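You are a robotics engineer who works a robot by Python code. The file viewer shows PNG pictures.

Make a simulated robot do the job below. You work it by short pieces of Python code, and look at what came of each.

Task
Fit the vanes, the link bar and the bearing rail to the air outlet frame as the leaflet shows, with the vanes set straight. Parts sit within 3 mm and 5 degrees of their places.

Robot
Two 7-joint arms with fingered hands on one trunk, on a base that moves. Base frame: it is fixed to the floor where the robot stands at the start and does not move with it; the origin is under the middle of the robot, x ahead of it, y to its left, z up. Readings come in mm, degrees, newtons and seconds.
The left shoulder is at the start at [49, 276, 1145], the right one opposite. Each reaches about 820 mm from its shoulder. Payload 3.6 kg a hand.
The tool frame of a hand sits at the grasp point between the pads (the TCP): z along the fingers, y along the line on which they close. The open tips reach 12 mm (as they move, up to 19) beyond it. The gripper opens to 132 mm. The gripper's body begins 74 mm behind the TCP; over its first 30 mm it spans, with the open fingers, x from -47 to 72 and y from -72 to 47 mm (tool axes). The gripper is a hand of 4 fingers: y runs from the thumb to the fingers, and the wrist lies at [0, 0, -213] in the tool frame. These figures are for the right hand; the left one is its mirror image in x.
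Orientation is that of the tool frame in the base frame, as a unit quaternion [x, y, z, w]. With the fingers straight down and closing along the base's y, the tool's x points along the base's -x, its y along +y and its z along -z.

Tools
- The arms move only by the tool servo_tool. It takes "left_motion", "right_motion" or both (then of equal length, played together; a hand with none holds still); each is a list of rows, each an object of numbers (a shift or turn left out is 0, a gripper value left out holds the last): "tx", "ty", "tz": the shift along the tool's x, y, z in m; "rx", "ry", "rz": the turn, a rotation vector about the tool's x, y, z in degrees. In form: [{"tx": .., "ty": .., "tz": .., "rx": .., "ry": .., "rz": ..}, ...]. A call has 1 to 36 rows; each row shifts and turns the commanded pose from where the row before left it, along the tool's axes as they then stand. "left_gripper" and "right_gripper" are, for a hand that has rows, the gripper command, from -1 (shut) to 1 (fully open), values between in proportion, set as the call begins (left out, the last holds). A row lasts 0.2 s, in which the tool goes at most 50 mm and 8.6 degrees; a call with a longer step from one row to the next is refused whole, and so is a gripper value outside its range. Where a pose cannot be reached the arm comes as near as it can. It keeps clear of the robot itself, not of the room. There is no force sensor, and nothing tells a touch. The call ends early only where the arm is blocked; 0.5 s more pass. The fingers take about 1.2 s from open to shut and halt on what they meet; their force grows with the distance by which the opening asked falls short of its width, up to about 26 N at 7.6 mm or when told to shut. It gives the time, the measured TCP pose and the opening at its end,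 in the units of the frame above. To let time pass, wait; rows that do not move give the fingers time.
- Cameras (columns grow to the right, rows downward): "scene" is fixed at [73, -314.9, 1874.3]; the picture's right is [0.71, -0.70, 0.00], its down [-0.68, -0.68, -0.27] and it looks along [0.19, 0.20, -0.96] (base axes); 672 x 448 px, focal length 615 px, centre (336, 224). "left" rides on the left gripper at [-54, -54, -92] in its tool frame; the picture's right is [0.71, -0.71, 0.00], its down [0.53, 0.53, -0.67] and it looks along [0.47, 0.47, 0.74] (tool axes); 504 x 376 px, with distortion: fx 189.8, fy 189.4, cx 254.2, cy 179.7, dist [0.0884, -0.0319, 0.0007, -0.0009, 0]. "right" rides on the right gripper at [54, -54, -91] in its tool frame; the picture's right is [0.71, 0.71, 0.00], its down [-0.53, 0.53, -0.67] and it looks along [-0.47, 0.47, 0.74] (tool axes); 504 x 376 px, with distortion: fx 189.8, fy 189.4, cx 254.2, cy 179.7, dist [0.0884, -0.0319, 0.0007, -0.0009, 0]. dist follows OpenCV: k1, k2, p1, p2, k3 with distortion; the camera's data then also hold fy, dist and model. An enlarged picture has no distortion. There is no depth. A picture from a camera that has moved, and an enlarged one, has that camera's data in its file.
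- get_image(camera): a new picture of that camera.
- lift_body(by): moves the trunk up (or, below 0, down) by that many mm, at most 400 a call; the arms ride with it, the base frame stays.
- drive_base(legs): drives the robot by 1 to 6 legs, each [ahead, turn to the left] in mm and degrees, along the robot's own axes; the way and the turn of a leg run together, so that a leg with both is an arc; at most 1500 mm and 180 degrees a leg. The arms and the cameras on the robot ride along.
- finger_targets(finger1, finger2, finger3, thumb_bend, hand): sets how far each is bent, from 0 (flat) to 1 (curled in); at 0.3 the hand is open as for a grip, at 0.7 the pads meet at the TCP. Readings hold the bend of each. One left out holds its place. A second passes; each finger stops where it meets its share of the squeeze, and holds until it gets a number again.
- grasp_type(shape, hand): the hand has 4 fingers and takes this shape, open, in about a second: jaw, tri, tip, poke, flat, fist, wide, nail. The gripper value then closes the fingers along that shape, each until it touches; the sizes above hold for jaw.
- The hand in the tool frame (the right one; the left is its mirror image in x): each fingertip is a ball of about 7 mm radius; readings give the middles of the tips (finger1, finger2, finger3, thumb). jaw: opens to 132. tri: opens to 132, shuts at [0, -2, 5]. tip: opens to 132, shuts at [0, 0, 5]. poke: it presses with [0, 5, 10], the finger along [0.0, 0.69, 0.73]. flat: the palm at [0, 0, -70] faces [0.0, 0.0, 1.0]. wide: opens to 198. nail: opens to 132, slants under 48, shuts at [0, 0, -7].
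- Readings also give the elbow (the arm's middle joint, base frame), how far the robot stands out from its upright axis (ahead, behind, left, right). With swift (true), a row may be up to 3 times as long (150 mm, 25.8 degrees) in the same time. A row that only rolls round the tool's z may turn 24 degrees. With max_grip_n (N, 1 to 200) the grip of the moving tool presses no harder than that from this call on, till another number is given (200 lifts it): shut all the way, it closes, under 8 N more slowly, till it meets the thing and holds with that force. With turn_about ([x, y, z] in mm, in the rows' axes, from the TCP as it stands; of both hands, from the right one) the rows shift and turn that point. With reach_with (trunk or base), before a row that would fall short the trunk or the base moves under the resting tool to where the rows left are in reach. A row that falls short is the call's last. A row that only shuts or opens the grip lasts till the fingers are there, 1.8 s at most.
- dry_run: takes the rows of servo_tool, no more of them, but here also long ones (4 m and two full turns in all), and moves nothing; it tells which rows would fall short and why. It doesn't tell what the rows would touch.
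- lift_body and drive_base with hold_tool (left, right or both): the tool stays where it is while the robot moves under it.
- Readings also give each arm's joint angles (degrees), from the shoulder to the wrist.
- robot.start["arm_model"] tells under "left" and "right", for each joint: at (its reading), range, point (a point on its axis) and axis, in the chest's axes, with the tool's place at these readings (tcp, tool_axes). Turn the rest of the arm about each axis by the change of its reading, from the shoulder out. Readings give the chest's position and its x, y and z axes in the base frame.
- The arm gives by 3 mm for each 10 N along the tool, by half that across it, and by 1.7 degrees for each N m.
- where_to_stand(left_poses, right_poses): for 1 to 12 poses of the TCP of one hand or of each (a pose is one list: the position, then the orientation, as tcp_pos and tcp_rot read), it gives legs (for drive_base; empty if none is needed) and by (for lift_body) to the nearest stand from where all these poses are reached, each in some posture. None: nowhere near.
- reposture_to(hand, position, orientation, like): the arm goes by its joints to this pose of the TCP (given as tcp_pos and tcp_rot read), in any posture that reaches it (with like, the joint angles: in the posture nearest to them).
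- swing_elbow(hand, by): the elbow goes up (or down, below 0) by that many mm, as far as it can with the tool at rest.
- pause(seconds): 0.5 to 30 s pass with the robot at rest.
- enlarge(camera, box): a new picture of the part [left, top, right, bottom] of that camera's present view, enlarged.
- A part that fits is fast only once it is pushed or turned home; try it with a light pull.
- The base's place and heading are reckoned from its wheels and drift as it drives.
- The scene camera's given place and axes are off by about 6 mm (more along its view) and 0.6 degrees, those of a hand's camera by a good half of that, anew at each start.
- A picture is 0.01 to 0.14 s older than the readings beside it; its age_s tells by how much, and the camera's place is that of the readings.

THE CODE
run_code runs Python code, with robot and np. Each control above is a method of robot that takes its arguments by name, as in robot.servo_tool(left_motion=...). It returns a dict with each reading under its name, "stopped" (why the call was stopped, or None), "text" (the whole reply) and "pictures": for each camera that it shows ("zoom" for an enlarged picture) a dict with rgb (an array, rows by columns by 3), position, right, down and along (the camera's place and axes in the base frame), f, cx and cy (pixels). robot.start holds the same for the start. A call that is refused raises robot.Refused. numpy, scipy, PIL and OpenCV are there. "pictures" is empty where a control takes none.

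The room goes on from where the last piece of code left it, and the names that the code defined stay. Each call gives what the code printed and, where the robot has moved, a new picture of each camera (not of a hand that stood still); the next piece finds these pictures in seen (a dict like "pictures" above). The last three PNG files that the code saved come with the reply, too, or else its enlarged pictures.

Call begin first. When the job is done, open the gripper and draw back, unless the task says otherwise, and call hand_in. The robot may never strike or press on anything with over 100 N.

Request:
begin()

```text
The code runs in /workdir/runs/start0.
clock: 0.0
left_tcp_pos: [419.0, 1.0, 1043.5]
left_tcp_rot: [0.0, 1.0, 0.0, 0.0]
left_gripper_width: 131.8
left_shape: jaw
left_bend: [0.3, 0.3, 0.3, 0.3]
left_fingertips: [[-72.8, 0.7, 5.7], [0.2, 73.2, 4.1], [72.8, 0.7, 4.8], [0.4, -73.1, 4.6]]
left_joint angles: [100.6, 26.7, -65.3, 87.6, -79.6, 99.1, -6.8]
left_elbow: [357.1, 276.3, 1207.2]
right_tcp_pos: [303.0, -384.2, 1122.5]
right_tcp_rot: [-0.001, 1.0, 0.0, -0.001]
right_gripper_width: 131.9
right_shape: jaw
right_bend: [0.3, 0.3, 0.3, 0.3]
right_fingertips: [[71.4, 0.2, 5.8], [0.0, 72.7, 5.4], [-71.6, 0.1, 5.1], [0.6, -72.9, 4.8]]
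right_joint angles: [13.6, 138.4, 2.9, 118.5, -40.2, 80.9, 114.6]
right_elbow: [30.7, -485.9, 1361.6]
trunk travel left (down, up): [-400.0, 276.0]
robot x, y, heading: [0.0, -0.1, 0.1]
stands out: [499.0, 261.0, 355.0, 564.0]
chest position: [7.7, -0.2, 1122.7]
chest axes: [[0.9992, 0.0001, -0.0387], [-0.0001, 1.0, 0.0], [0.0387, 0.0, 0.9992]]
at 0 s; pictures: scene, right, left
```

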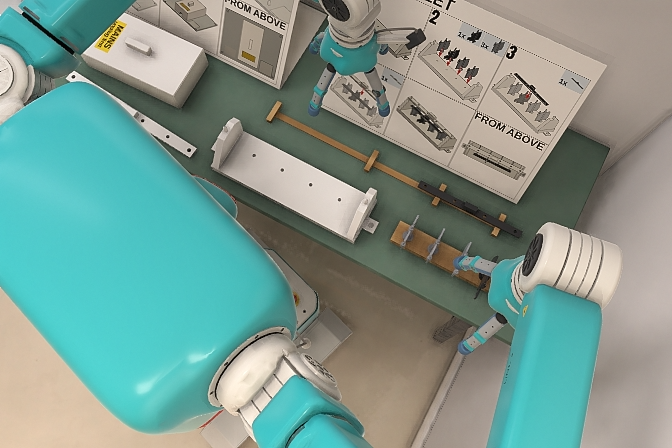

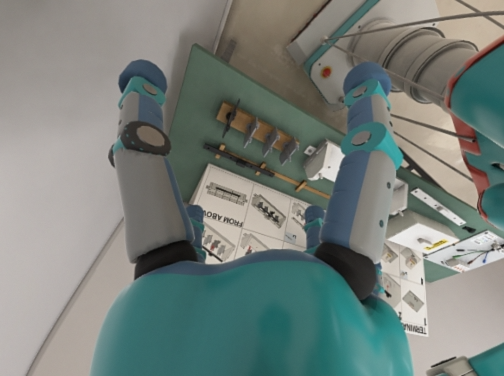

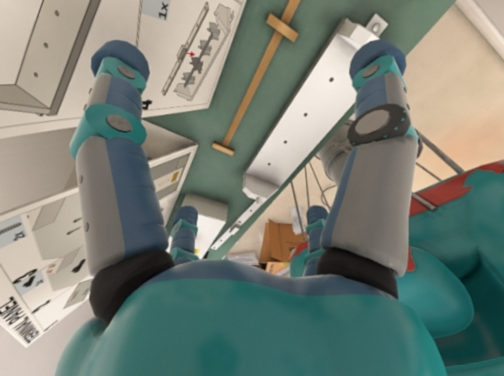

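```python
from PIL import Image
def zoom(cam, box, name=None):
    r = robot.enlarge(camera=cam, box=box)
    p = r['pictures']['zoom']
    if name: Image.fromarray(p['rgb']).save(name)
    return p
p=zoom('scene',[400,0,610,140],'a.png')
print(p['rgb'].shape,{k:v for k,v in p.items() if k!='rgb'})
p=zoom('scene',[380,80,560,210],'b.png')
p=zoom('scene',[190,90,400,250],'c.png')
print(robot.start['arm_model'])
print(robot.start.keys())
```

```text
(448, 672, 3) {'position': array([  73. , -314.9, 1874.3]), 'right': array([ 0.7099, -0.7043,  0.    ]), 'down': array([-0.6772, -0.6825, -0.2748]), 'along': array([ 0.1936,  0.1951, -0.9615]), 'f': 1969.4, 'cx': -204.8, 'cy': 716.8, 'age_s': 0.029}
{'left': {'at': [100.56, 26.67, -65.34, 87.61, -79.61, 99.1, -6.77], 'range': [[-66.0, 170.0], [-23.0, 147.0], [-147.0, 147.0], [2.0, 144.0], [-164.0, 164.0], [-115.0, 115.0], [-172.0, 172.0]], 'point': [[19.1, 214.6, 1.5], [38.9, 275.6, 24.2], [129.6, 285.4, 45.0], [343.4, 279.3, 98.0], [381.8, 193.2, 119.2], [403.5, 1.2, 151.0], [405.6, 1.2, 96.1]], 'axis': [[0.0002, -0.9554, -0.2955], [-0.184, -0.2905, 0.939], [-0.9695, -0.1039, -0.2221], [0.2349, -0.1329, -0.9629], [-0.1109, 0.9805, -0.1623], [0.9922, 0.1186, 0.0384], [-0.0387, -0.0003, 0.9993]], 'slides': [False, False, False, False, False, False, False], 'tcp': [411.7, 1.2, -61.7], 'tool_axes': [[-0.9993, -0.0007, -0.0387], [-0.0007, 1.0, 0.0003], [0.0387, 0.0003, -0.9993]]}, 'right': {'at': [13.63, 138.41, 2.86, 118.47, -40.19, 80.89, 114.59], 'range': [[-66.0, 170.0], [-23.0, 147.0], [-147.0, 147.0], [2.0, 144.0], [-164.0, 164.0], [-115.0, 115.0], [-172.0, 172.0]], 'point': [[19.1, -214.5, 1.5], [23.9, -282.4, 2.0], [12.4, -344.9, 70.7], [13.6, -487.7, 238.5], [107.0, -465.4, 249.5], [283.8, -384.7, 225.4], [285.9, -384.7,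 170.4]], 'axis': [[-0.0002, -0.9553, 0.2956], [-0.9717, -0.0697, -0.2259], [-0.1227, -0.6681, 0.7339], [-0.2502, 0.7364, 0.6285], [0.9027, 0.4121, -0.1235], [-0.417, 0.9088, -0.0155], [0.0385, 0.0006, -0.9993]], 'slides': [False, False, False, False, False, False, False], 'tcp': [291.9, -384.6, 12.6], 'tool_axes': [[-0.9993, -0.0012, -0.0385], [-0.0012, 1.0, 0.0006], [0.0385, 0.0006, -0.9993]]}}
dict_keys(['stopped', 'text', 'clock', 'left_tcp_pos', 'left_tcp_rot', 'left_gripper_width', 'left_shape', 'left_bend', 'left_fingertips', 'left_joint angles', 'left_elbow', 'right_tcp_pos', 'right_tcp_rot', 'right_gripper_width', 'right_shape', 'right_bend', 'right_fingertips', 'right_joint angles', 'right_elbow', 'trunk travel left (down, up)', 'robot x, y, heading', 'stands out', 'chest position', 'chest axes', 'pictures', 'arm_model'])
at 0 s; pictures: a.png, b.png, c.png
```

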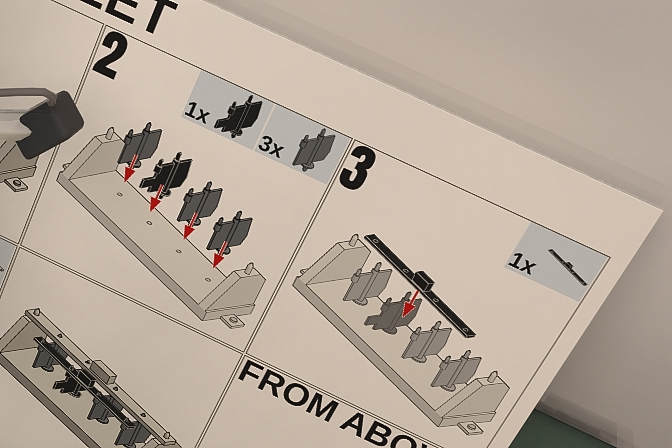

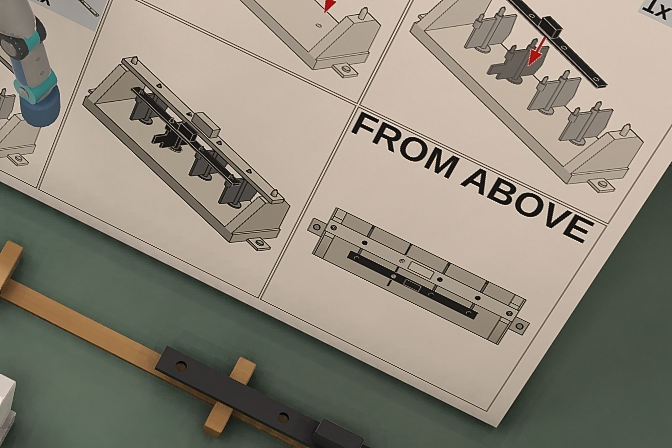

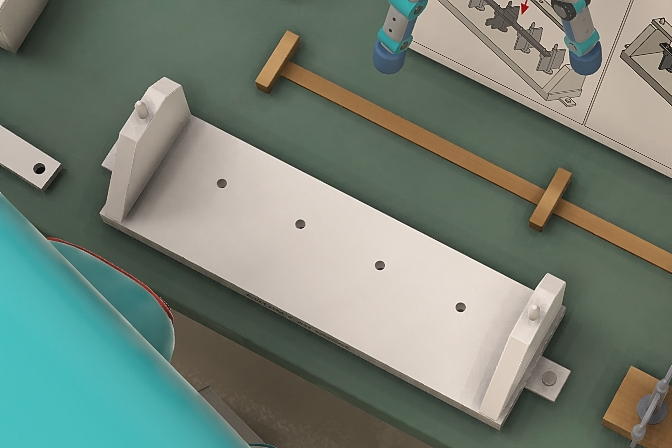

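```python
p=zoom('scene',[380,200,520,310],'a.png')
p=zoom('scene',[400,160,540,255],'b.png')
p=zoom('scene',[50,0,320,180],'c.png')
```

```text
at 0 s; pictures: a.png, b.png, c.png
```

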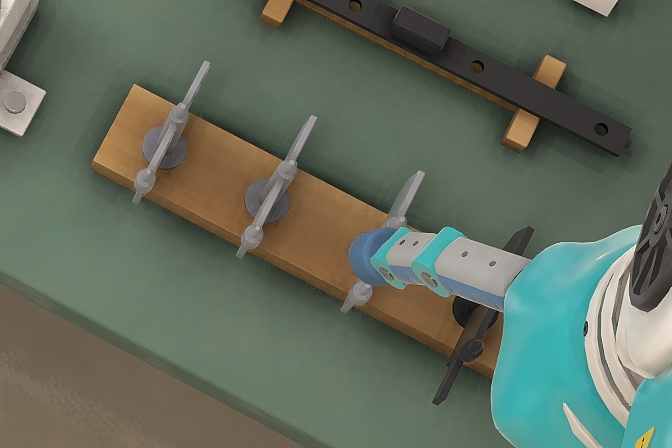

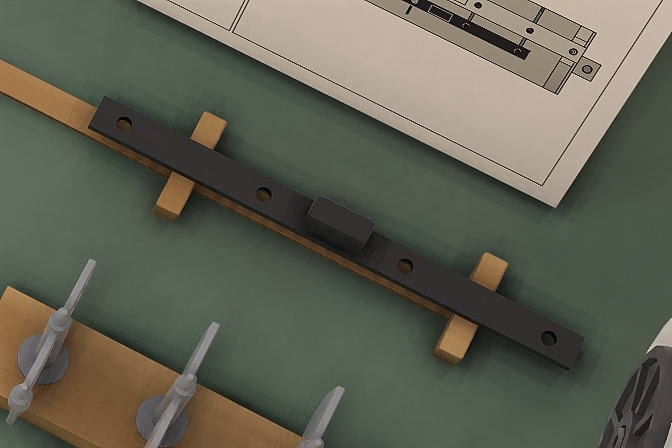

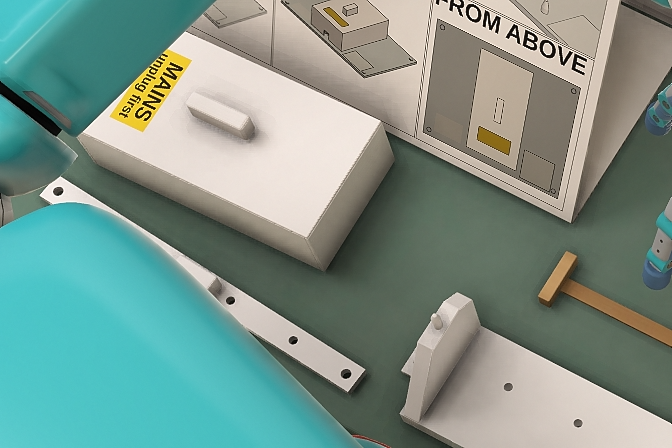

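```python
import cv2
from scipy.spatial.transform import Rotation as Rot
S={'last':robot.start}
def ray(p,u,v):
    if 'dist' in p and p.get('dist') is not None:
        K=np.array([[p['f'],0,p['cx']],[0,p.get('fy',p['f']),p['cy']],[0,0,1.]])
        x,y=cv2.undistortPointsIter(np.array([[[u,v]]],float),K,np.array(p['dist'],float),None,None,(3,100,1e-9))[0,0]
    else:
        x=(u-p['cx'])/p['f']; y=(v-p['cy'])/p.get('fy',p['f'])
    d=np.array(p['right'])*x+np.array(p['down'])*y+np.array(p['along'])
    return np.array(p['position'],float), d/np.linalg.norm(d)
def onz(p,u,v,z):
    o,d=ray(p,u,v); return o+d*(z-o[2])/d[2]
def proj(p,X):
    X=np.atleast_2d(np.array(X,float))-np.array(p['position'])
    c=np.stack([X@np.array(p['right']),X@np.array(p['down']),X@np.array(p['along'])],1)
    K=np.array([[p['f'],0,p['cx']],[0,p.get('fy',p['f']),p['cy']],[0,0,1.]])
    dist=np.array(p['dist'],float) if p.get('dist') is not None else np.zeros(5)
    return cv2.projectPoints(c,np.zeros(3),np.zeros(3),K,dist)[0][:,0]
def tri(obs):
    A=np.zeros((3,3));b=np.zeros(3);R=[]
    for p,u,v in obs:
        o,d=ray(p,u,v);M=np.eye(3)-np.outer(d,d);A+=M;b+=M@o;R.append((o,M))
    X=np.linalg.solve(A,b)
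    return X,[round(float(np.linalg.norm(M@(X-o))),2) for o,M in R]
np.set_printoptions(precision=2,suppress=True,linewidth=150)
P=robot.start['pictures']
for k in P: print(k,{a:b for a,b in P[k].items() if a!='rgb'})
pl=zoom('left',[230,0,400,210],'a.png')
pr=zoom('right',[190,80,350,200],'b.png')
ps=zoom('scene',[190,90,400,250])
print({a:b for a,b in pl.items() if a!='rgb'},pl['rgb'].shape)
```

```text
scene {'position': array([  73. , -314.9, 1874.3]), 'right': array([ 0.71, -0.7 ,  0.  ]), 'down': array([-0.68, -0.68, -0.27]), 'along': array([ 0.19,  0.2 , -0.96]), 'f': 615.4, 'cx': 336.0, 'cy': 224.0, 'age_s': 0.029}
right {'position': array([ 249.1, -437.9, 1213.7]), 'right': array([-0.71,  0.71,  0.  ]), 'down': array([0.53, 0.53, 0.67]), 'along': array([ 0.47,  0.47, -0.74]), 'f': 189.8, 'cx': 254.2, 'cy': 179.7, 'fy': 189.4, 'dist': array([ 0.09, -0.03,  0.  , -0.  ,  0.  ]), 'model': 'radial', 'age_s': 0.02}
left {'position': array([ 471.3,  -53.7, 1134.5]), 'right': array([-0.71, -0.71,  0.  ]), 'down': array([-0.53,  0.53,  0.67]), 'along': array([-0.47,  0.47, -0.74]), 'f': 189.8, 'cx': 254.2, 'cy': 179.7, 'fy': 189.4, 'dist': array([ 0.09, -0.03,  0.  , -0.  ,  0.  ]), 'model': 'radial', 'age_s': 0.018}
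{'position': array([ 471.3,  -53.7, 1134.5]), 'right': array([-0.71, -0.71,  0.  ]), 'down': array([-0.53,  0.53,  0.67]), 'along': array([-0.47,  0.47, -0.74]), 'f': 354.1, 'cx': 143.4, 'cy': 319.9, 'age_s': 0.018} (376, 504, 3)
at 0 s; pictures: a.png, b.png
```

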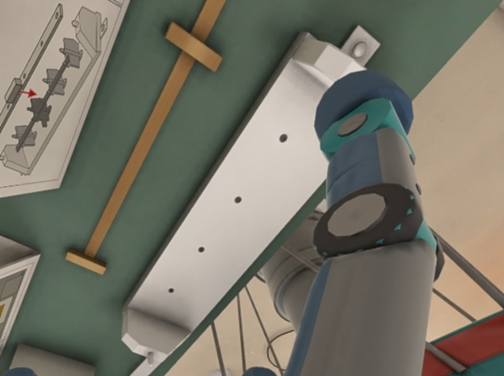

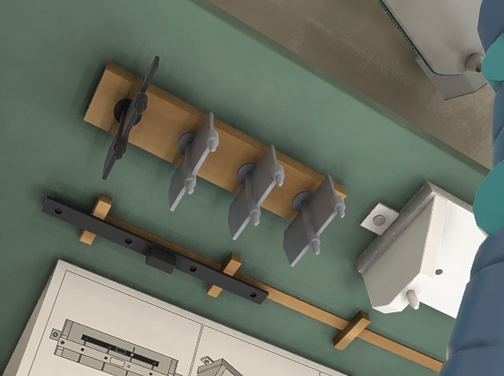

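```python
hs=[(222,183),(300,224),(379.5,265.5),(460.5,307)]
hl=[(171,290),(201,249.5),(238,200),(283.5,138.5)]
for a,b in zip(hs,hl): print(tri([(ps,*a),(pl,*b)]))
print(tri([(ps,549,377),(pl,361,47)]), tri([(ps,549,377),(pr,379,219)]))
print(tri([(ps,460.5,307),(pr,439,272)]))
print(tri([(ps,533,309),(pr,415,306)]))
print(robot.start['text'])
```

```text
(array([273.19, 100.98, 806.85]), [2.22, 2.22])
(array([290.37,  42.99, 806.94]), [2.5, 2.5])
(array([307.75, -15.6 , 808.01]), [3.03, 3.03])
(array([325.59, -73.84, 809.76]), [3.45, 3.45])
(array([ 336.12, -146.99,  801.81]), [5.02, 5.02]) (array([ 338.16, -141.14,  792.18]), [2.55, 2.55])
(array([328.63, -69.34, 805.67]), [3.29, 3.29])
(array([ 342.8 , -117.96,  877.03]), [3.84, 3.84])
clock: 0.0
left_tcp_pos: [419.0, 1.0, 1043.5]
left_tcp_rot: [0.0, 1.0, 0.0, 0.0]
left_gripper_width: 131.8
left_shape: jaw
left_bend: [0.3, 0.3, 0.3, 0.3]
left_fingertips: [[-72.8, 0.7, 5.7], [0.2, 73.2, 4.1], [72.8, 0.7, 4.8], [0.4, -73.1, 4.6]]
left_joint angles: [100.6, 26.7, -65.3, 87.6, -79.6, 99.1, -6.8]
left_elbow: [357.1, 276.3, 1207.2]
right_tcp_pos: [303.0, -384.2, 1122.5]
right_tcp_rot: [-0.001, 1.0, 0.0, -0.001]
right_gripper_width: 131.9
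right_shape: jaw
right_bend: [0.3, 0.3, 0.3, 0.3]
right_fingertips: [[71.4, 0.2, 5.8], [0.0, 72.7, 5.4], [-71.6, 0.1, 5.1], [0.6, -72.9, 4.8]]
right_joint angles: [13.6, 138.4, 2.9, 118.5, -40.2, 80.9, 114.6]
right_elbow: [30.7, -485.9, 1361.6]
trunk travel left (down, up): [-400.0, 276.0]
robot x, y, heading: [0.0, -0.1, 0.1]
stands out: [499.0, 261.0, 355.0, 564.0]
chest position: [7.7, -0.2, 1122.7]
chest axes: [[0.9992, 0.0001, -0.0387], [-0.0001, 1.0, 0.0], [0.0387, 0.0, 0.9992]]
at 0 s; pictures: none, as the robot has not moved
```

```python
def upd(r):
    S['last']=r
    if r.get('stopped'): print('STOPPED:',r['stopped'])
    return r
def pose(h):
    r=S['last']; return np.array(r[h+'_tcp_pos'],float), Rot.from_quat(r[h+'_tcp_rot'])
def mkrows(p0,R0,p1,R1,step=30,rstep=7,nmin=1):
    p0=np.array(p0,float);p1=np.array(p1,float)
    dr=(R0.inv()*R1).as_rotvec()
    n=max(nmin,int(np.ceil(np.linalg.norm(p1-p0)/step)),int(np.ceil(np.degrees(np.linalg.norm(dr))/rstep)))
    rows=[];R=R0
    for i in range(n):
        t=R.inv().apply((p1-p0)/n)/1000; r=np.degrees(dr/n)
        rows.append(dict(tx=float(t[0]),ty=float(t[1]),tz=float(t[2]),rx=float(r[0]),ry=float(r[1]),rz=float(r[2])))
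        R=R*Rot.from_rotvec(dr/n)
    return rows
def servo(h,rows,**kw):
    g=kw.pop('g',None)
    if g is not None: kw[h+'_gripper']=float(g)
    r=None
    for i in range(0,len(rows),36):
        r=upd(robot.servo_tool(**{h+'_motion':rows[i:i+36]},**kw))
        if r.get('stopped'): break
    return r
def goto(h,p,R=None,step=30,rstep=7,quiet=False,**kw):
    p0,R0=pose(h)
    if R is None:R=R0
    r=servo(h,mkrows(p0,R0,p,R,step,rstep),**kw)
    p1,R1=pose(h)
    if not quiet: print(h,'at',p1,'err',p1-np.array(p),'rot err',np.degrees((R1*R.inv()).as_rotvec()),'w',r[h+'_gripper_width'])
    return r
def dry(h,p,R=None):
    p0,R0=pose(h)
    if R is None:R=R0
    rows=mkrows(p0,R0,p,R,60,10)
    r=robot.dry_run(**{h+'_motion':rows[:36]}); print(r['text']); return r
DOWN=Rot.from_quat([0,1,0,0])
def down(yaw): return Rot.from_euler('z',yaw,degrees=True)*DOWN
r=goto('left',[380,60,1120]); print(r['text'])
r=goto('left',[360,300,1120])
p=zoom('scene',[310,0,470,130],'a.png')
p=zoom('scene',[315,60,425,135],'b.png')
```

```text
left at [ 376.5   61.1 1120.3] err [-3.5  1.1  0.3] rot err [0.   0.11 0.  ] w 131.8
clock: 2.0
left_tcp_pos: [376.5, 61.1, 1120.3]
left_tcp_rot: [0.0, 1.0, 0.0, -0.001]
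left_gripper_width: 131.8
left_shape: jaw
left_bend: [0.3, 0.3, 0.3, 0.3]
left_fingertips: [[-72.8, 0.7, 5.7], [0.2, 73.2, 4.1], [72.8, 0.7, 4.8], [0.4, -73.1, 4.6]]
left_joint angles: [109.1, 40.7, -65.0, 98.8, -65.7, 100.5, -4.4]
left_elbow: [330.9, 337.6, 1272.8]
right_tcp_pos: [303.0, -384.3, 1122.0]
right_tcp_rot: [-0.001, 1.0, 0.0, -0.001]
right_gripper_width: 131.9
right_shape: jaw
right_bend: [0.3, 0.3, 0.3, 0.3]
right_fingertips: [[71.4, 0.2, 5.8], [0.0, 72.7, 5.4], [-71.6, 0.1, 5.1], [0.6, -72.9, 4.8]]
right_joint angles: [13.5, 138.4, 2.9, 118.5, -40.2, 80.8, 114.6]
right_elbow: [30.7, -485.9, 1361.6]
left joints allow a turn about the tool's z of: [170.0, -230.0]
trunk travel left (down, up): [-400.0, 276.0]
robot x, y, heading: [0.0, -0.1, 0.1]
stands out: [458.0, 261.0, 397.0, 564.0]
chest position: [7.5, -0.2, 1122.9]
chest axes: [[0.9993, 0.0001, -0.0385], [-0.0001, 1.0, 0.0001], [0.0385, -0.0001, 0.9993]]
left at [ 361.1  301.5 1121.9] err [1.1 1.5 1.9] rot err [-0.11  0.    0.  ] w 131.8
at 4 s; pictures: scene, left, a.png, b.png
```

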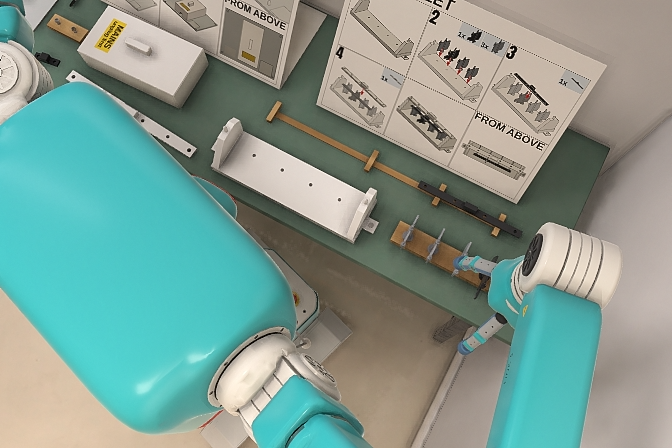

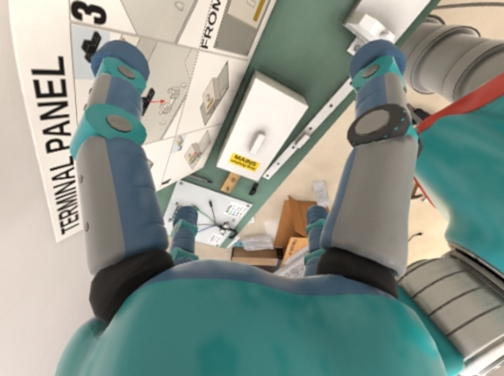

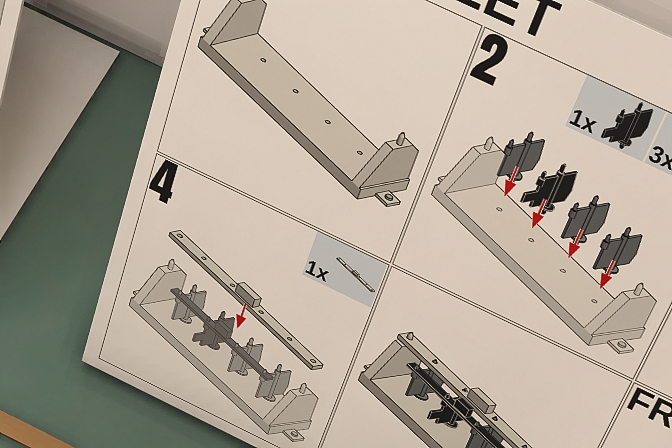

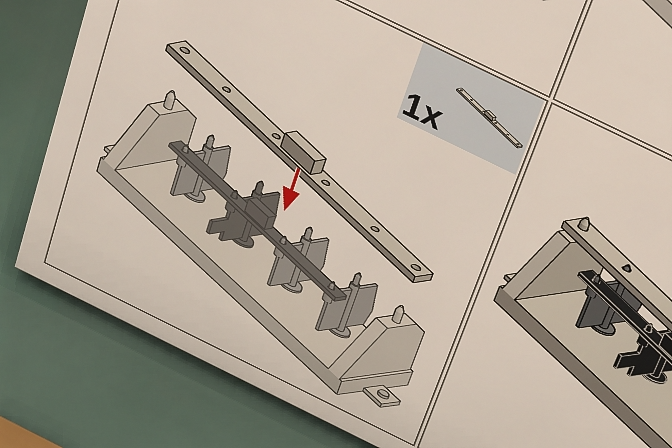

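```python
p=zoom('scene',[410,15,520,100],'a.png')
p=zoom('scene',[385,90,475,160],'b.png')
p=zoom('scene',[455,125,540,190],'c.png')
```

```text
at 4 s; pictures: a.png, b.png, c.png
```

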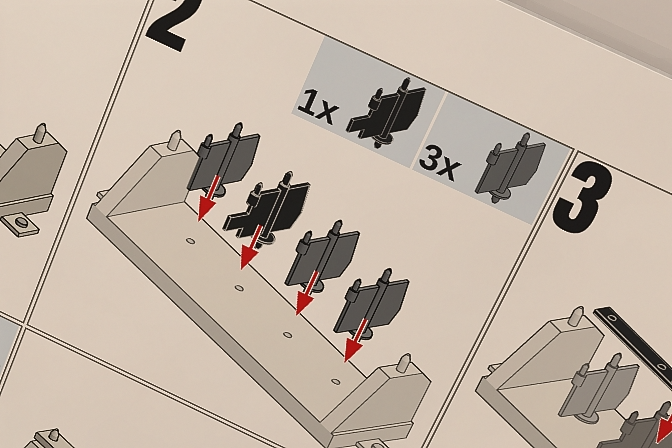

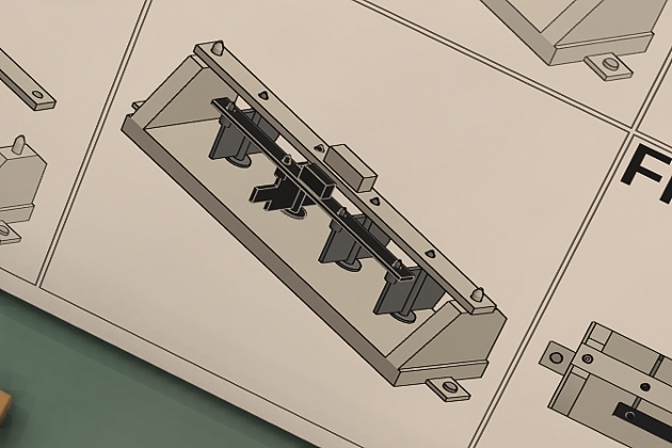

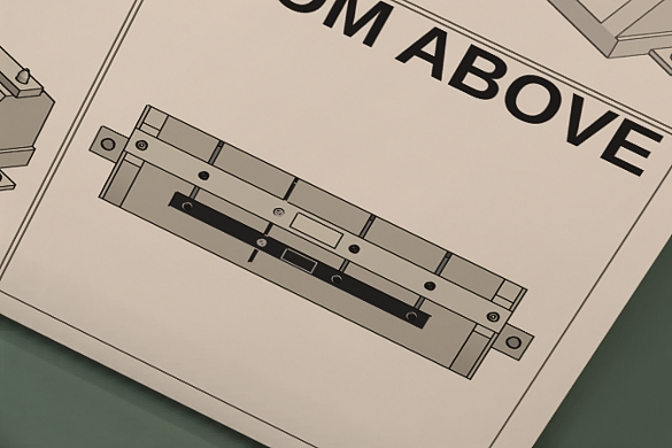

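```python
r=upd(robot.grasp_type(shape='tip',hand='right')); print(r['right_fingertips'],r['right_bend'],r['right_gripper_width'])
Z=[dict(tx=0.0)]
for g in [0,-0.5,-0.7,-1,-0.6]:
    r=servo('right',Z*3,g=g); print(g,r['right_fingertips'],r['right_bend'],r['right_gripper_width'])
```

```text
[[93.9, 0.1, -6.8], [0.0, 72.7, 5.4], [-93.6, -0.1, -8.0], [0.6, -72.9, 4.8]] [0.08, 0.3, 0.08, 0.24] 132.0
0 [[93.9, -0.3, -7.3], [0.6, 39.2, 5.9], [-93.9, -0.2, -7.1], [0.0, -40.9, 5.2]] [0.07, 0.5, 0.07, 0.5] 65.0
-0.5 [[90.2, 0.6, -4.6], [0.2, 20.9, 5.1], [-91.4, 0.8, -4.8], [0.5, -23.5, 4.7]] [0.1, 0.61, 0.1, 0.6] 33.2
-0.7 [[92.7, 0.2, -5.1], [0.0, 15.5, 4.8], [-92.7, -0.6, -5.0], [0.0, -15.4, 5.2]] [0.08, 0.64, 0.08, 0.63] 21.4
-1 [[87.6, -0.4, -1.6], [-0.5, 3.0, 3.9], [-87.0, 0.3, -1.1], [0.0, -2.6, 3.8]] [0.15, 0.71, 0.15, 0.7] 0.3
-0.6 [[95.9, 0.0, -8.9], [-0.7, 19.0, 4.9], [-96.8, 0.2, -8.8], [0.4, -20.4, 4.8]] [0.05, 0.62, 0.05, 0.62] 27.1
at 14 s; pictures: scene, right
```

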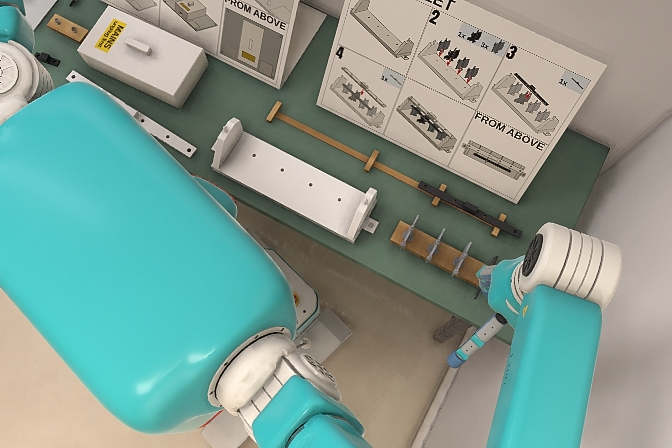

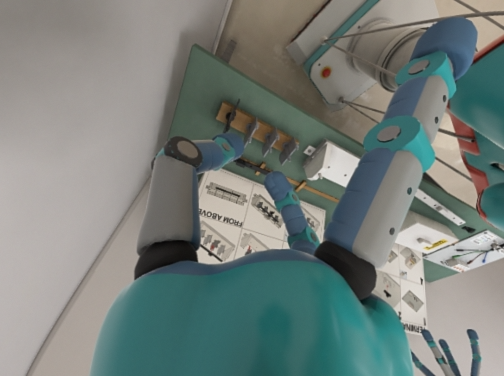

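```python
sc=seen['scene']
for n,(u,v) in dict(tcorner=(609,148),tfront=(510,343),tfront2=(330,250),leafR=(517,203),leafL=(317,104),railR=(192,152),railL=(70,77),link0=(421,185),link1=(520,234),rack0=(397,230),v1=(414,236),v2=(436,249),v3=(458,262)).items():
    print(n,onz(sc,u,v,797))
print('wall floor', onz(sc,420,448,0), onz(sc,470,330,0))
p=zoom('scene',[385,205,500,300],'a.png')
pr=zoom('right',[205,90,315,175],'b.png')
```

```text
tcorner [ 760.75 -353.29  797.  ]
tfront [ 352.63 -459.31  797.  ]
tfront2 [ 247.99 -123.23  797.  ]
leafR [ 554.44 -302.18  797.  ]
leafL [433.4  100.31 797.  ]
railR [196.71 194.86 797.  ]
railL [131.34 481.84 797.  ]
link0 [ 454.78 -153.92  797.  ]
link1 [ 513.36 -344.53  797.  ]
rack0 [ 360.56 -182.35  797.  ]
v1 [ 374.26 -211.81  797.  ]
v2 [ 384.72 -256.28  797.  ]
v3 [ 395.06 -300.22  797.  ]
wall floor [ 150.7  -578.79    0.  ] [ 503.16 -455.76    0.  ]
at 14 s; pictures: a.png, b.png
```

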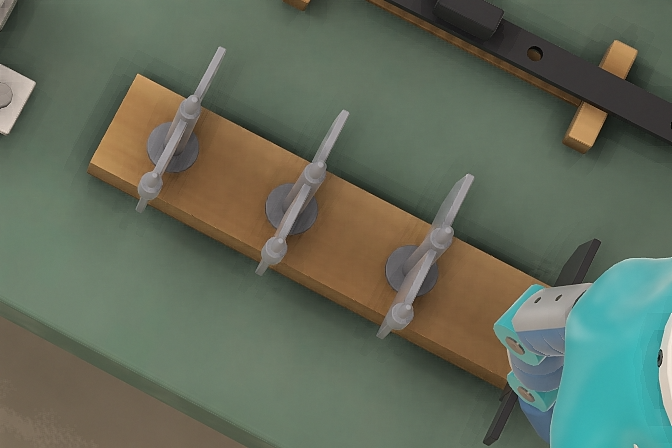

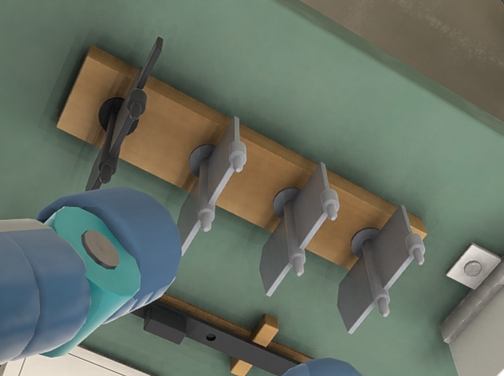

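```python
AM=robot.start['arm_model']
def fk(h,q,r=None):
    r=r or S['last']; m=AM[h]
    T=np.eye(4); pts=[]
    for i in range(7):
        a=np.array(m['axis'][i],float);a/=np.linalg.norm(a);p=np.array(m['point'][i],float)
        pts.append(T[:3,:3]@p+T[:3,3])
        Ri=Rot.from_rotvec(a*np.radians(q[i]-m['at'][i])).as_matrix()
        Ti=np.eye(4);Ti[:3,:3]=Ri;Ti[:3,3]=p-Ri@p
        T=T@Ti
    C=np.array(r['chest axes']).T;c=np.array(r['chest position'])
    tcp=C@(T[:3,:3]@np.array(m['tcp'])+T[:3,3])+c
    Rm=C@T[:3,:3]@np.array(m['tool_axes']).T
    return tcp,Rot.from_matrix(Rm),np.array([C@p+c for p in pts])
print(fk('left',S['last']['left_joint angles'])[0],pose('left')[0],fk('left',S['last']['left_joint angles'])[2][3],S['last']['left_elbow'])
YAW=16.7
U=np.array([-np.sin(np.radians(YAW)),np.cos(np.radians(YAW)),0]);V=np.array([np.cos(np.radians(YAW)),np.sin(np.radians(YAW)),0])
from scipy.optimize import least_squares
def iks(h,p,R,n=40,seed=0):
    rg=np.array(AM[h]['range']);rs=np.random.RandomState(seed);out=[]
    def f(q):
        t,Rq,_=fk(h,q);return np.r_[t-p,200*(Rq*R.inv()).as_rotvec()]
    for k in range(n):
        s=least_squares(f,rs.uniform(rg[:,0]+5,rg[:,1]-5),bounds=(rg[:,0]+2,rg[:,1]-2),max_nfev=60)
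        if s.cost<1: out.append((s.x,fk(h,s.x)[2][3]))
    return out
r=dry('right',[405,-345,870],down(YAW)); print({k:v for k,v in r.items() if k not in('text','pictures')})
for q,e in sorted(iks('right',np.array([405,-345,860.]),down(YAW),14),key=lambda t:t[1]@U): print(q.round(0),e.round(0),(e@U).round(0))
p=zoom('scene',[400,100,672,448],'a.png')
```

```text
[ 360.11  299.94 1123.04] [ 361.3  301.1 1121.8] [ 206.58  527.   1243.25] [207.6, 526.4, 1244.2]
every row is in reach
right fingertips at the last pose, as now bent (base frame): [[313.0, -371.0, 880.0], [400.0, -326.0, 866.0], [497.0, -316.0, 880.0], [411.0, -363.0, 866.0]]
{'stopped': None, 'every row is in reach': '', 'right fingertips at the last pose, as now bent (base frame)': [[313.0, -371.0, 880.0], [400.0, -326.0, 866.0], [497.0, -316.0, 880.0], [411.0, -363.0, 866.0]]}
[ 53.  75. -56. 115.  83. -84. -56.] [ 202. -549. 1104.] -584.0
[ 65.  78. -72. 115. -93.  77. 125.] [ 209. -546. 1142.] -583.0
[ 68.  79. -76. 115.  87. -75. -55.] [ 211. -545. 1151.] -583.0
[  33.   57.  -24.  114. -111.  108.  118.] [ 190. -522.  994.] -554.0
at 14 s; pictures: scene, a.png
```

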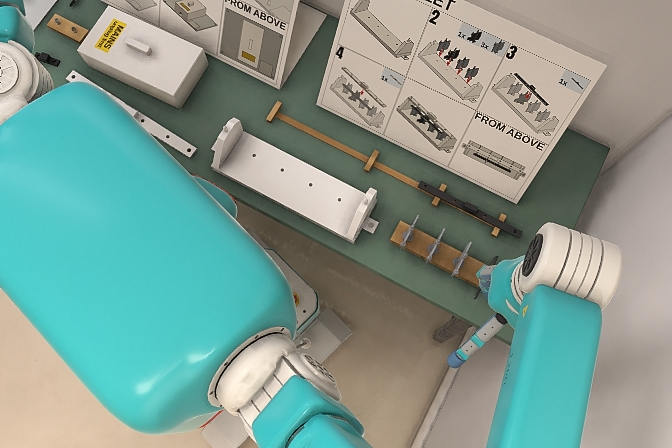

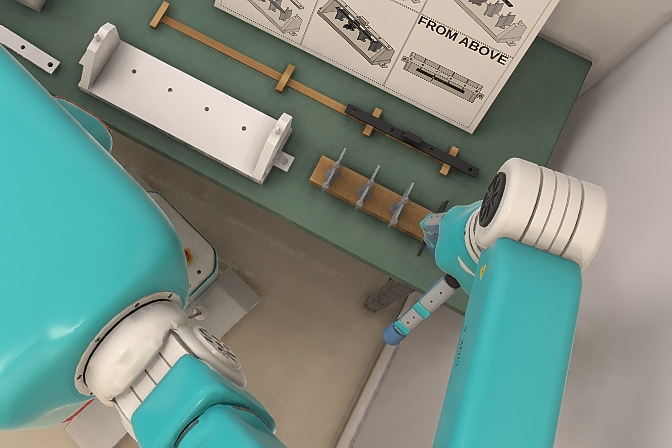

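```python
pl=zoom('left',[290,0,504,200],'a.png')
pl2=zoom('left',[220,140,380,290],'b.png')
pr=zoom('right',[200,0,504,200],'c.png')
L=robot.get_image(camera='left')['pictures']['left']
for uv in [(285,200),(300,200),(320,180),(280,240),(305,230),(325,195)]: print(uv,onz(L,*uv,0))
print(onz(sc,318,305,150),onz(sc,318,305,250),onz(sc,350,335,0),onz(sc,445,335,0),onz(sc,412,448,0),onz(sc,455,355,0))
```

```text
(285, 200) [-748.55  992.94    0.  ]
(300, 200) [-848.02  892.65    0.  ]
(320, 180) [-757.91  621.22    0.  ]
(280, 240) [-1259.51  1482.45     0.  ]
(305, 230) [-1293.44  1149.94     0.  ]
(325, 195) [-951.23  690.7     0.  ]
[217.66 -97.36 150.  ] [ 209.27 -109.97  250.  ] [ 235.4  -211.13    0.  ] [ 438.55 -412.69    0.  ] [ 134.4  -562.63    0.  ] [ 416.1  -473.62    0.  ]
at 14 s; pictures: a.png, b.png, c.png
```

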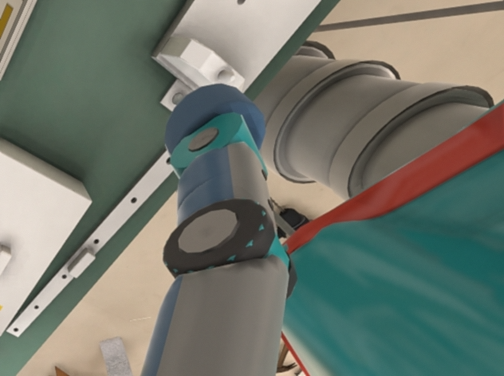

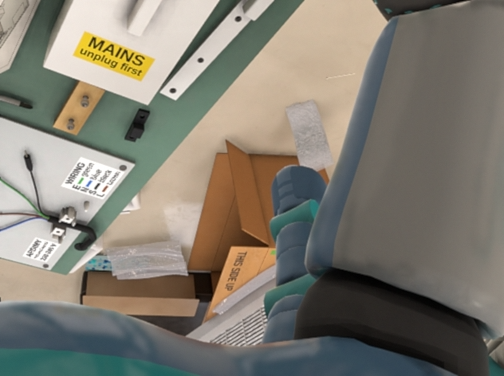

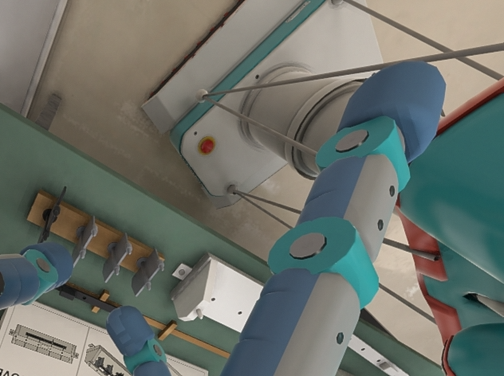

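```python
o,d=ray(sc,607,66); t=(-448-o@U)/(d@U); X=o+t*d; print('leaflet top',X,X@V)
r=upd(robot.drive_base(legs=[[-230,0]])); print(r['text'])
```

```text
leaflet top [ 691.96 -260.13 1063.42] 588.0252018978251
clock: 16.0
left_tcp_pos: [131.7, 300.4, 1120.3]
left_tcp_rot: [0.0, 1.0, 0.0, -0.002]
left_gripper_width: 131.8
left_shape: jaw
left_bend: [0.3, 0.3, 0.3, 0.3]
left_fingertips: [[-72.8, 0.7, 5.7], [0.2, 73.2, 4.1], [72.8, 0.7, 4.8], [0.4, -73.1, 4.6]]
left_joint angles: [93.9, 81.7, -56.4, 116.0, -62.4, 106.1, -28.7]
left_elbow: [-22.9, 527.0, 1240.6]
right_tcp_pos: [71.1, -384.8, 1124.3]
right_tcp_rot: [-0.001, 1.0, 0.0, -0.002]
right_gripper_width: 27.1
right_shape: tip
right_bend: [0.05, 0.62, 0.05, 0.62]
right_fingertips: [[96.3, -0.2, -9.0], [-0.7, 19.0, 4.9], [-96.7, -0.5, -10.1], [0.4, -20.4, 4.8]]
right_joint angles: [13.9, 138.4, 2.8, 118.4, -40.1, 81.1, 114.6]
right_elbow: [-200.2, -486.3, 1362.7]
trunk travel left (down, up): [-400.0, 276.0]
robot x, y, heading: [-229.7, -0.9, 0.1]
stands out: [445.0, 260.0, 592.0, 564.0]
chest position: [-221.9, -0.4, 1122.4]
chest axes: [[0.9992, -0.0015, -0.0404], [0.0015, 1.0, 0.0], [0.0404, 0.0, 0.9992]]
at 16 s; pictures: scene, right, left
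```

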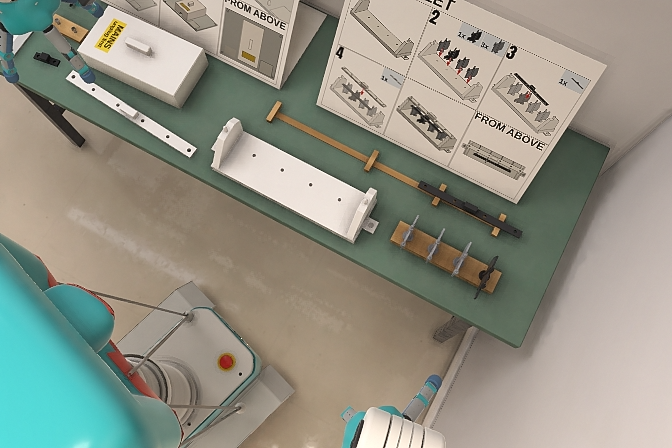

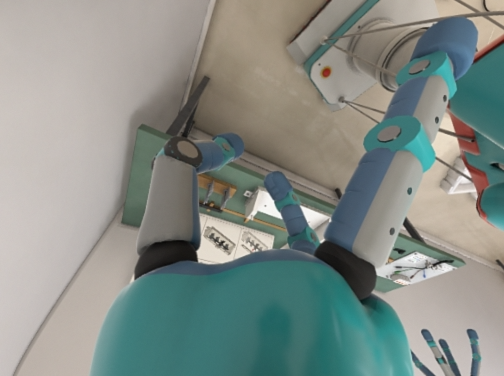

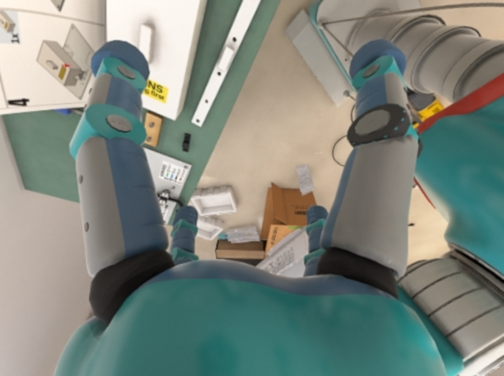

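```python
sc=seen['scene']
print('leg',onz(sc,83,146,0),'base corners',onz(sc,190,282,100),onz(sc,293,390,100))
REF={}
REF['scene']=sc
REF['rail']=zoom('scene',[60,65,205,162],'a.png')
REF['frame']=zoom('scene',[200,115,390,245])
REF['frameL']=zoom('scene',[200,112,312,187])
REF['frameR']=zoom('scene',[275,170,387,245],'b.png')
REF['rack']=zoom('scene',[385,212,515,300],'c.png')
REF['link']=zoom('scene',[412,170,530,250])
for k in REF: Image.fromarray(REF[k]['rgb']).save('ref_'+k+'.jpg',quality=97)
import os;print(os.getcwd())
```

```text
leg [ 47.88 840.32   0.  ] base corners [  3.56 220.35 100.  ] [   6.74 -211.74  100.  ]
/workdir/runs/start0
at 16 s; pictures: a.png, b.png, c.png
```

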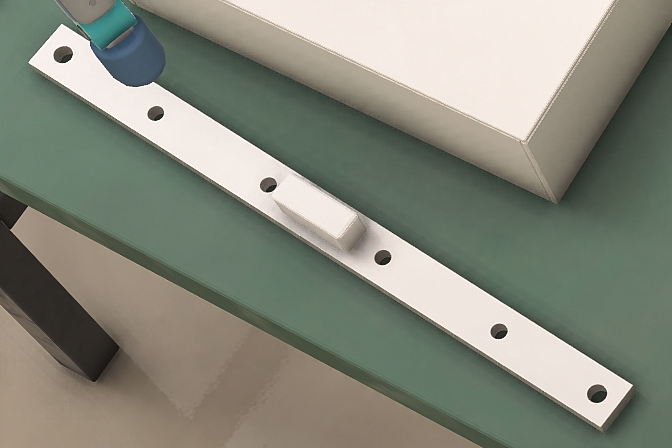

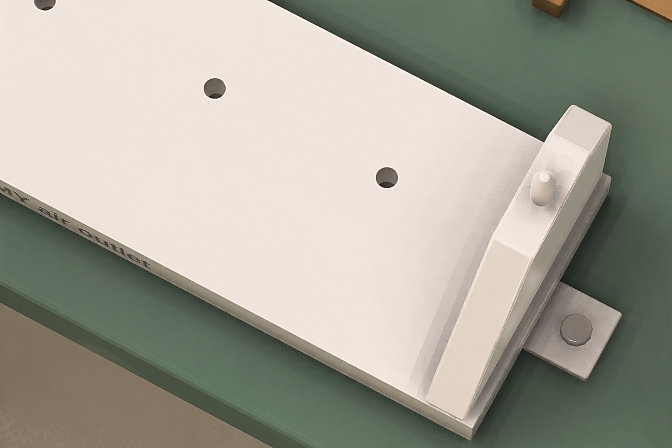

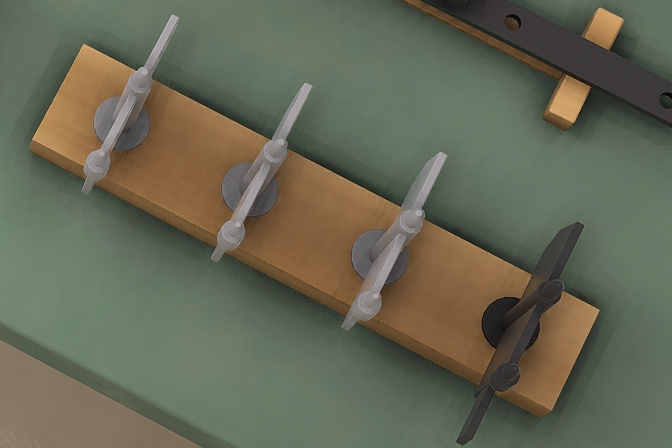

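```python
L=seen['left']
pts=[onz(L,*uv,0) for uv in [(333,150),(340,135),(305,168),(430,108),(440,100)]]
print(np.array(pts))
pl=zoom('left',[280,0,504,200],'a.png')
```

```text
[[-791.69  393.86    0.  ]
 [-713.92  297.46    0.  ]
 [-787.89  637.99    0.  ]
 [-934.97 -171.79    0.  ]
 [-921.84 -226.1     0.  ]]
at 16 s; pictures: a.png
```

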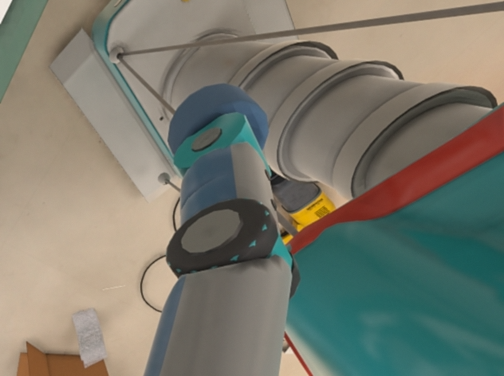

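```python
for uv in [(176,212),(180,200),(160,258),(142,285),(275,185),(320,190),(148,200),(50,68),(82,30)]: print(uv,onz(pl,*uv,0),onz(pl,*uv,100))
```

```text
(176, 212) [-618.48  162.      0.  ] [-552.01  168.9   100.  ]
(180, 200) [-588.85  133.01    0.  ] [-524.82  142.3   100.  ]
(160, 258) [-744.06  288.39    0.  ] [-667.23  284.86  100.  ]
(142, 285) [-805.16  398.91    0.  ] [-723.3   386.26  100.  ]
(275, 185) [-763.37 -110.11    0.  ] [-684.95  -80.77  100.  ]
(320, 190) [-886.65 -209.98    0.  ] [-798.06 -172.4   100.  ]
(148, 200) [-512.22  209.22    0.  ] [-454.52  212.22  100.  ]
(50, 68) [  1.04 215.35   0.  ] [ 16.41 217.85 100.  ]
(82, 30) [  3.89 107.84   0.  ] [ 19.02 119.21 100.  ]
at 16 s; pictures: none, as the robot has not moved
```

```python
r=upd(robot.drive_base(legs=[[50,50],[130,0],[0,-33.3]])); print(r['text'])
```

```text
clock: 21.8
left_tcp_pos: [148.2, 517.3, 1121.2]
left_tcp_rot: [-0.158, 0.987, -0.001, -0.002]
left_gripper_width: 131.8
left_shape: jaw
left_bend: [0.3, 0.3, 0.3, 0.3]
left_fingertips: [[-72.8, 0.7, 5.7], [0.2, 73.2, 4.1], [72.8, 0.7, 4.8], [0.4, -73.1, 4.6]]
left_joint angles: [93.8, 81.6, -56.3, 116.1, -62.4, 106.1, -28.6]
left_elbow: [-70.9, 687.8, 1243.2]
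right_tcp_pos: [302.7, -150.8, 1123.0]
right_tcp_rot: [-0.158, 0.987, 0.0, -0.001]
right_gripper_width: 27.1
right_shape: tip
right_bend: [0.05, 0.62, 0.05, 0.62]
right_fingertips: [[96.3, -0.2, -9.0], [-0.7, 19.0, 4.9], [-96.7, -0.5, -10.1], [0.4, -20.4, 4.8]]
right_joint angles: [13.8, 138.5, 2.8, 118.5, -40.1, 81.0, 114.6]
right_elbow: [78.4, -336.4, 1362.4]
trunk travel left (down, up): [-400.0, 276.0]
robot x, y, heading: [-103.7, 119.3, 18.2]
stands out: [442.0, 250.0, 592.0, 564.0]
chest position: [-93.9, 124.0, 1122.5]
chest axes: [[0.9495, 0.3114, -0.0383], [-0.3116, 0.9502, 0.0], [0.0364, 0.0119, 0.9993]]
at 22 s; pictures: scene, right, left
```

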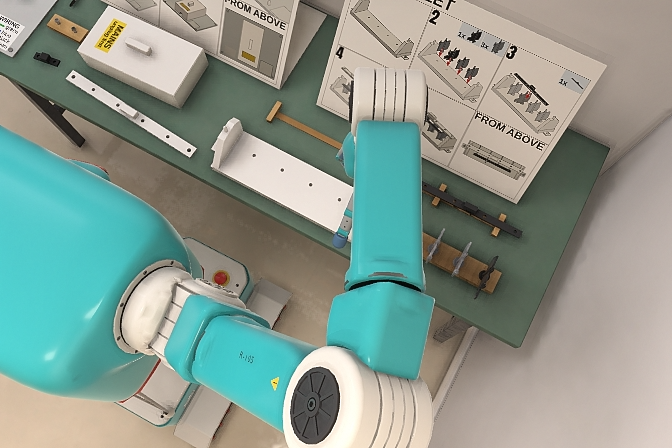

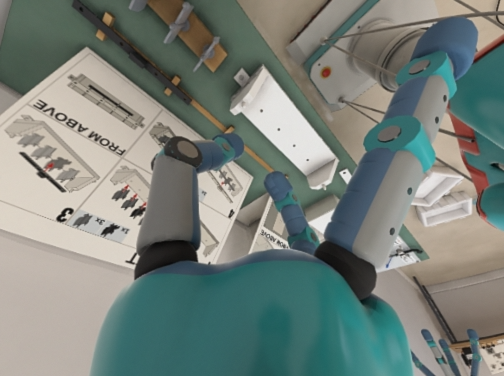

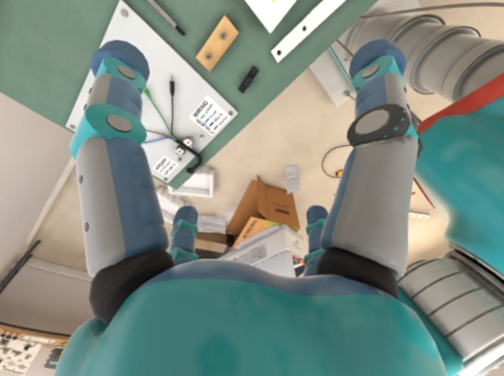

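```python
def W(u,v,z): return U*u+V*v+np.array([0,0,z],float)
def uvz(X): X=np.array(X,float); return np.stack([X@U,X@V,X[...,2]],-1)
def st(h):
    r=S['last']; print(h,'uvz',uvz(r[h+'_tcp_pos']),'q',r[h+'_joint angles'],'elbow uvz',uvz(r[h+'_elbow']),'chest z',r['chest position'][2])
r=goto('right',W(-120,270,1040),down(YAW)); st('right')
r=goto('right',W(-90,280,950),down(YAW)); st('right')
print([l for l in r['text'].split('\n') if 'allow' in l])
```

```text
right at [ 294.8  -40.  1037.8] err [ 1.7  -2.65 -2.2 ] rot err [-0.19 -0.26  0.21] w 27.1
right uvz [-123.03  270.87 1037.8 ] q [-25.6, 142.7, 40.7, 124.7, -48.9, 65.4, 140.7] elbow uvz [-315.75   82.23 1358.8 ] chest z 1122.7
right at [294.   -4.5 950.1] err [-0.05  1.24  0.1 ] rot err [ 0.21  0.15 -0.37] w 27.1
right uvz [-88.79 280.31 950.1 ] q [-53.3, 147.1, 58.0, 125.3, -66.8, 58.6, 156.3] elbow uvz [-308.99  151.92 1301.7 ] chest z 1122.1
["right joints allow a turn about the tool's z of: [10.0, -330.0]"]
at 24 s; pictures: scene, right
```

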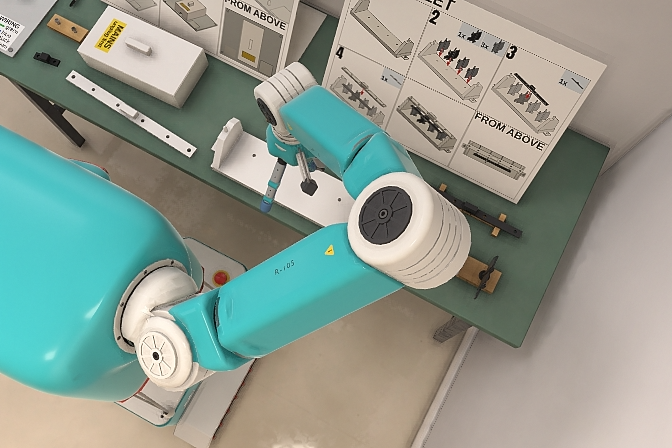

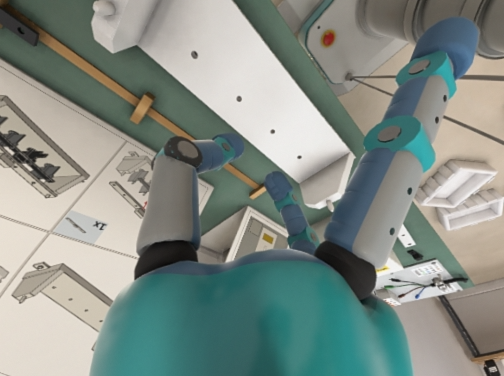

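```python
r=upd(robot.swing_elbow(hand='right',by=-120)); st('right')
def snap(cam):
    return robot.get_image(camera=cam)['pictures'][cam]
def zoomat(cam,X,full=None,half=42,name=None):
    full=full or snap(cam)
    u,v=proj(cor(full,cam),X)[0]
    H,Wd=full['rgb'].shape[:2]; hh=half*H/Wd
    u=min(max(u,half),Wd-half); v=min(max(v,hh),H-hh)
    p=zoom(cam,[float(u-half),float(v-hh),float(u+half),float(v+hh)],name); p['cam']=cam
    return p
CAL={'left':np.zeros(6),'right':np.zeros(6),'scene':np.zeros(6)}
def cor(p,cam=None,c=None):
    cam=cam or p['cam']; c=CAL[cam] if c is None else c
    M=np.array([p['right'],p['down'],p['along']],float).T
    Uu,_,Vt=np.linalg.svd(M);M=Uu@Vt
    M2=M@Rot.from_rotvec(np.radians(c[3:])).as_matrix()
    q=dict(p); q['position']=np.array(p['position'])+M@c[:3]; q['right'],q['down'],q['along']=M2.T
    return q
R0=snap('right')
for uv in [(194,54),(239,99),(273,131),(300,157)]: print(uvz(onz(R0,*uv,807)))
H0=[onz(R0,*uv,807) for uv in [(300,157),(273,131),(239,99),(194,54)]]
zs=[zoomat('right',h,R0) for h in H0]
print(zs[0]['f'],zs[0]['right'].tolist())
Image.fromarray(np.vstack([np.hstack([zs[0]['rgb'],zs[1]['rgb']]),np.hstack([zs[2]['rgb'],zs[3]['rgb']])])).save('a.png')
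```

```text
right uvz [-88.77 280.21 950.5 ] q [-66.4, 143.7, 72.6, 124.9, -73.0, 66.5, 159.6] elbow uvz [-330.89  156.72 1274.3 ] chest z 1123.6
[-155.6   295.77  807.  ]
[-94.54 296.36 807.  ]
[-34.53 295.41 807.  ]
[ 26.52 295.55 807.  ]
1144.8 [-0.877, 0.4806, 0.0045]
at 25 s; pictures: scene, a.png
```

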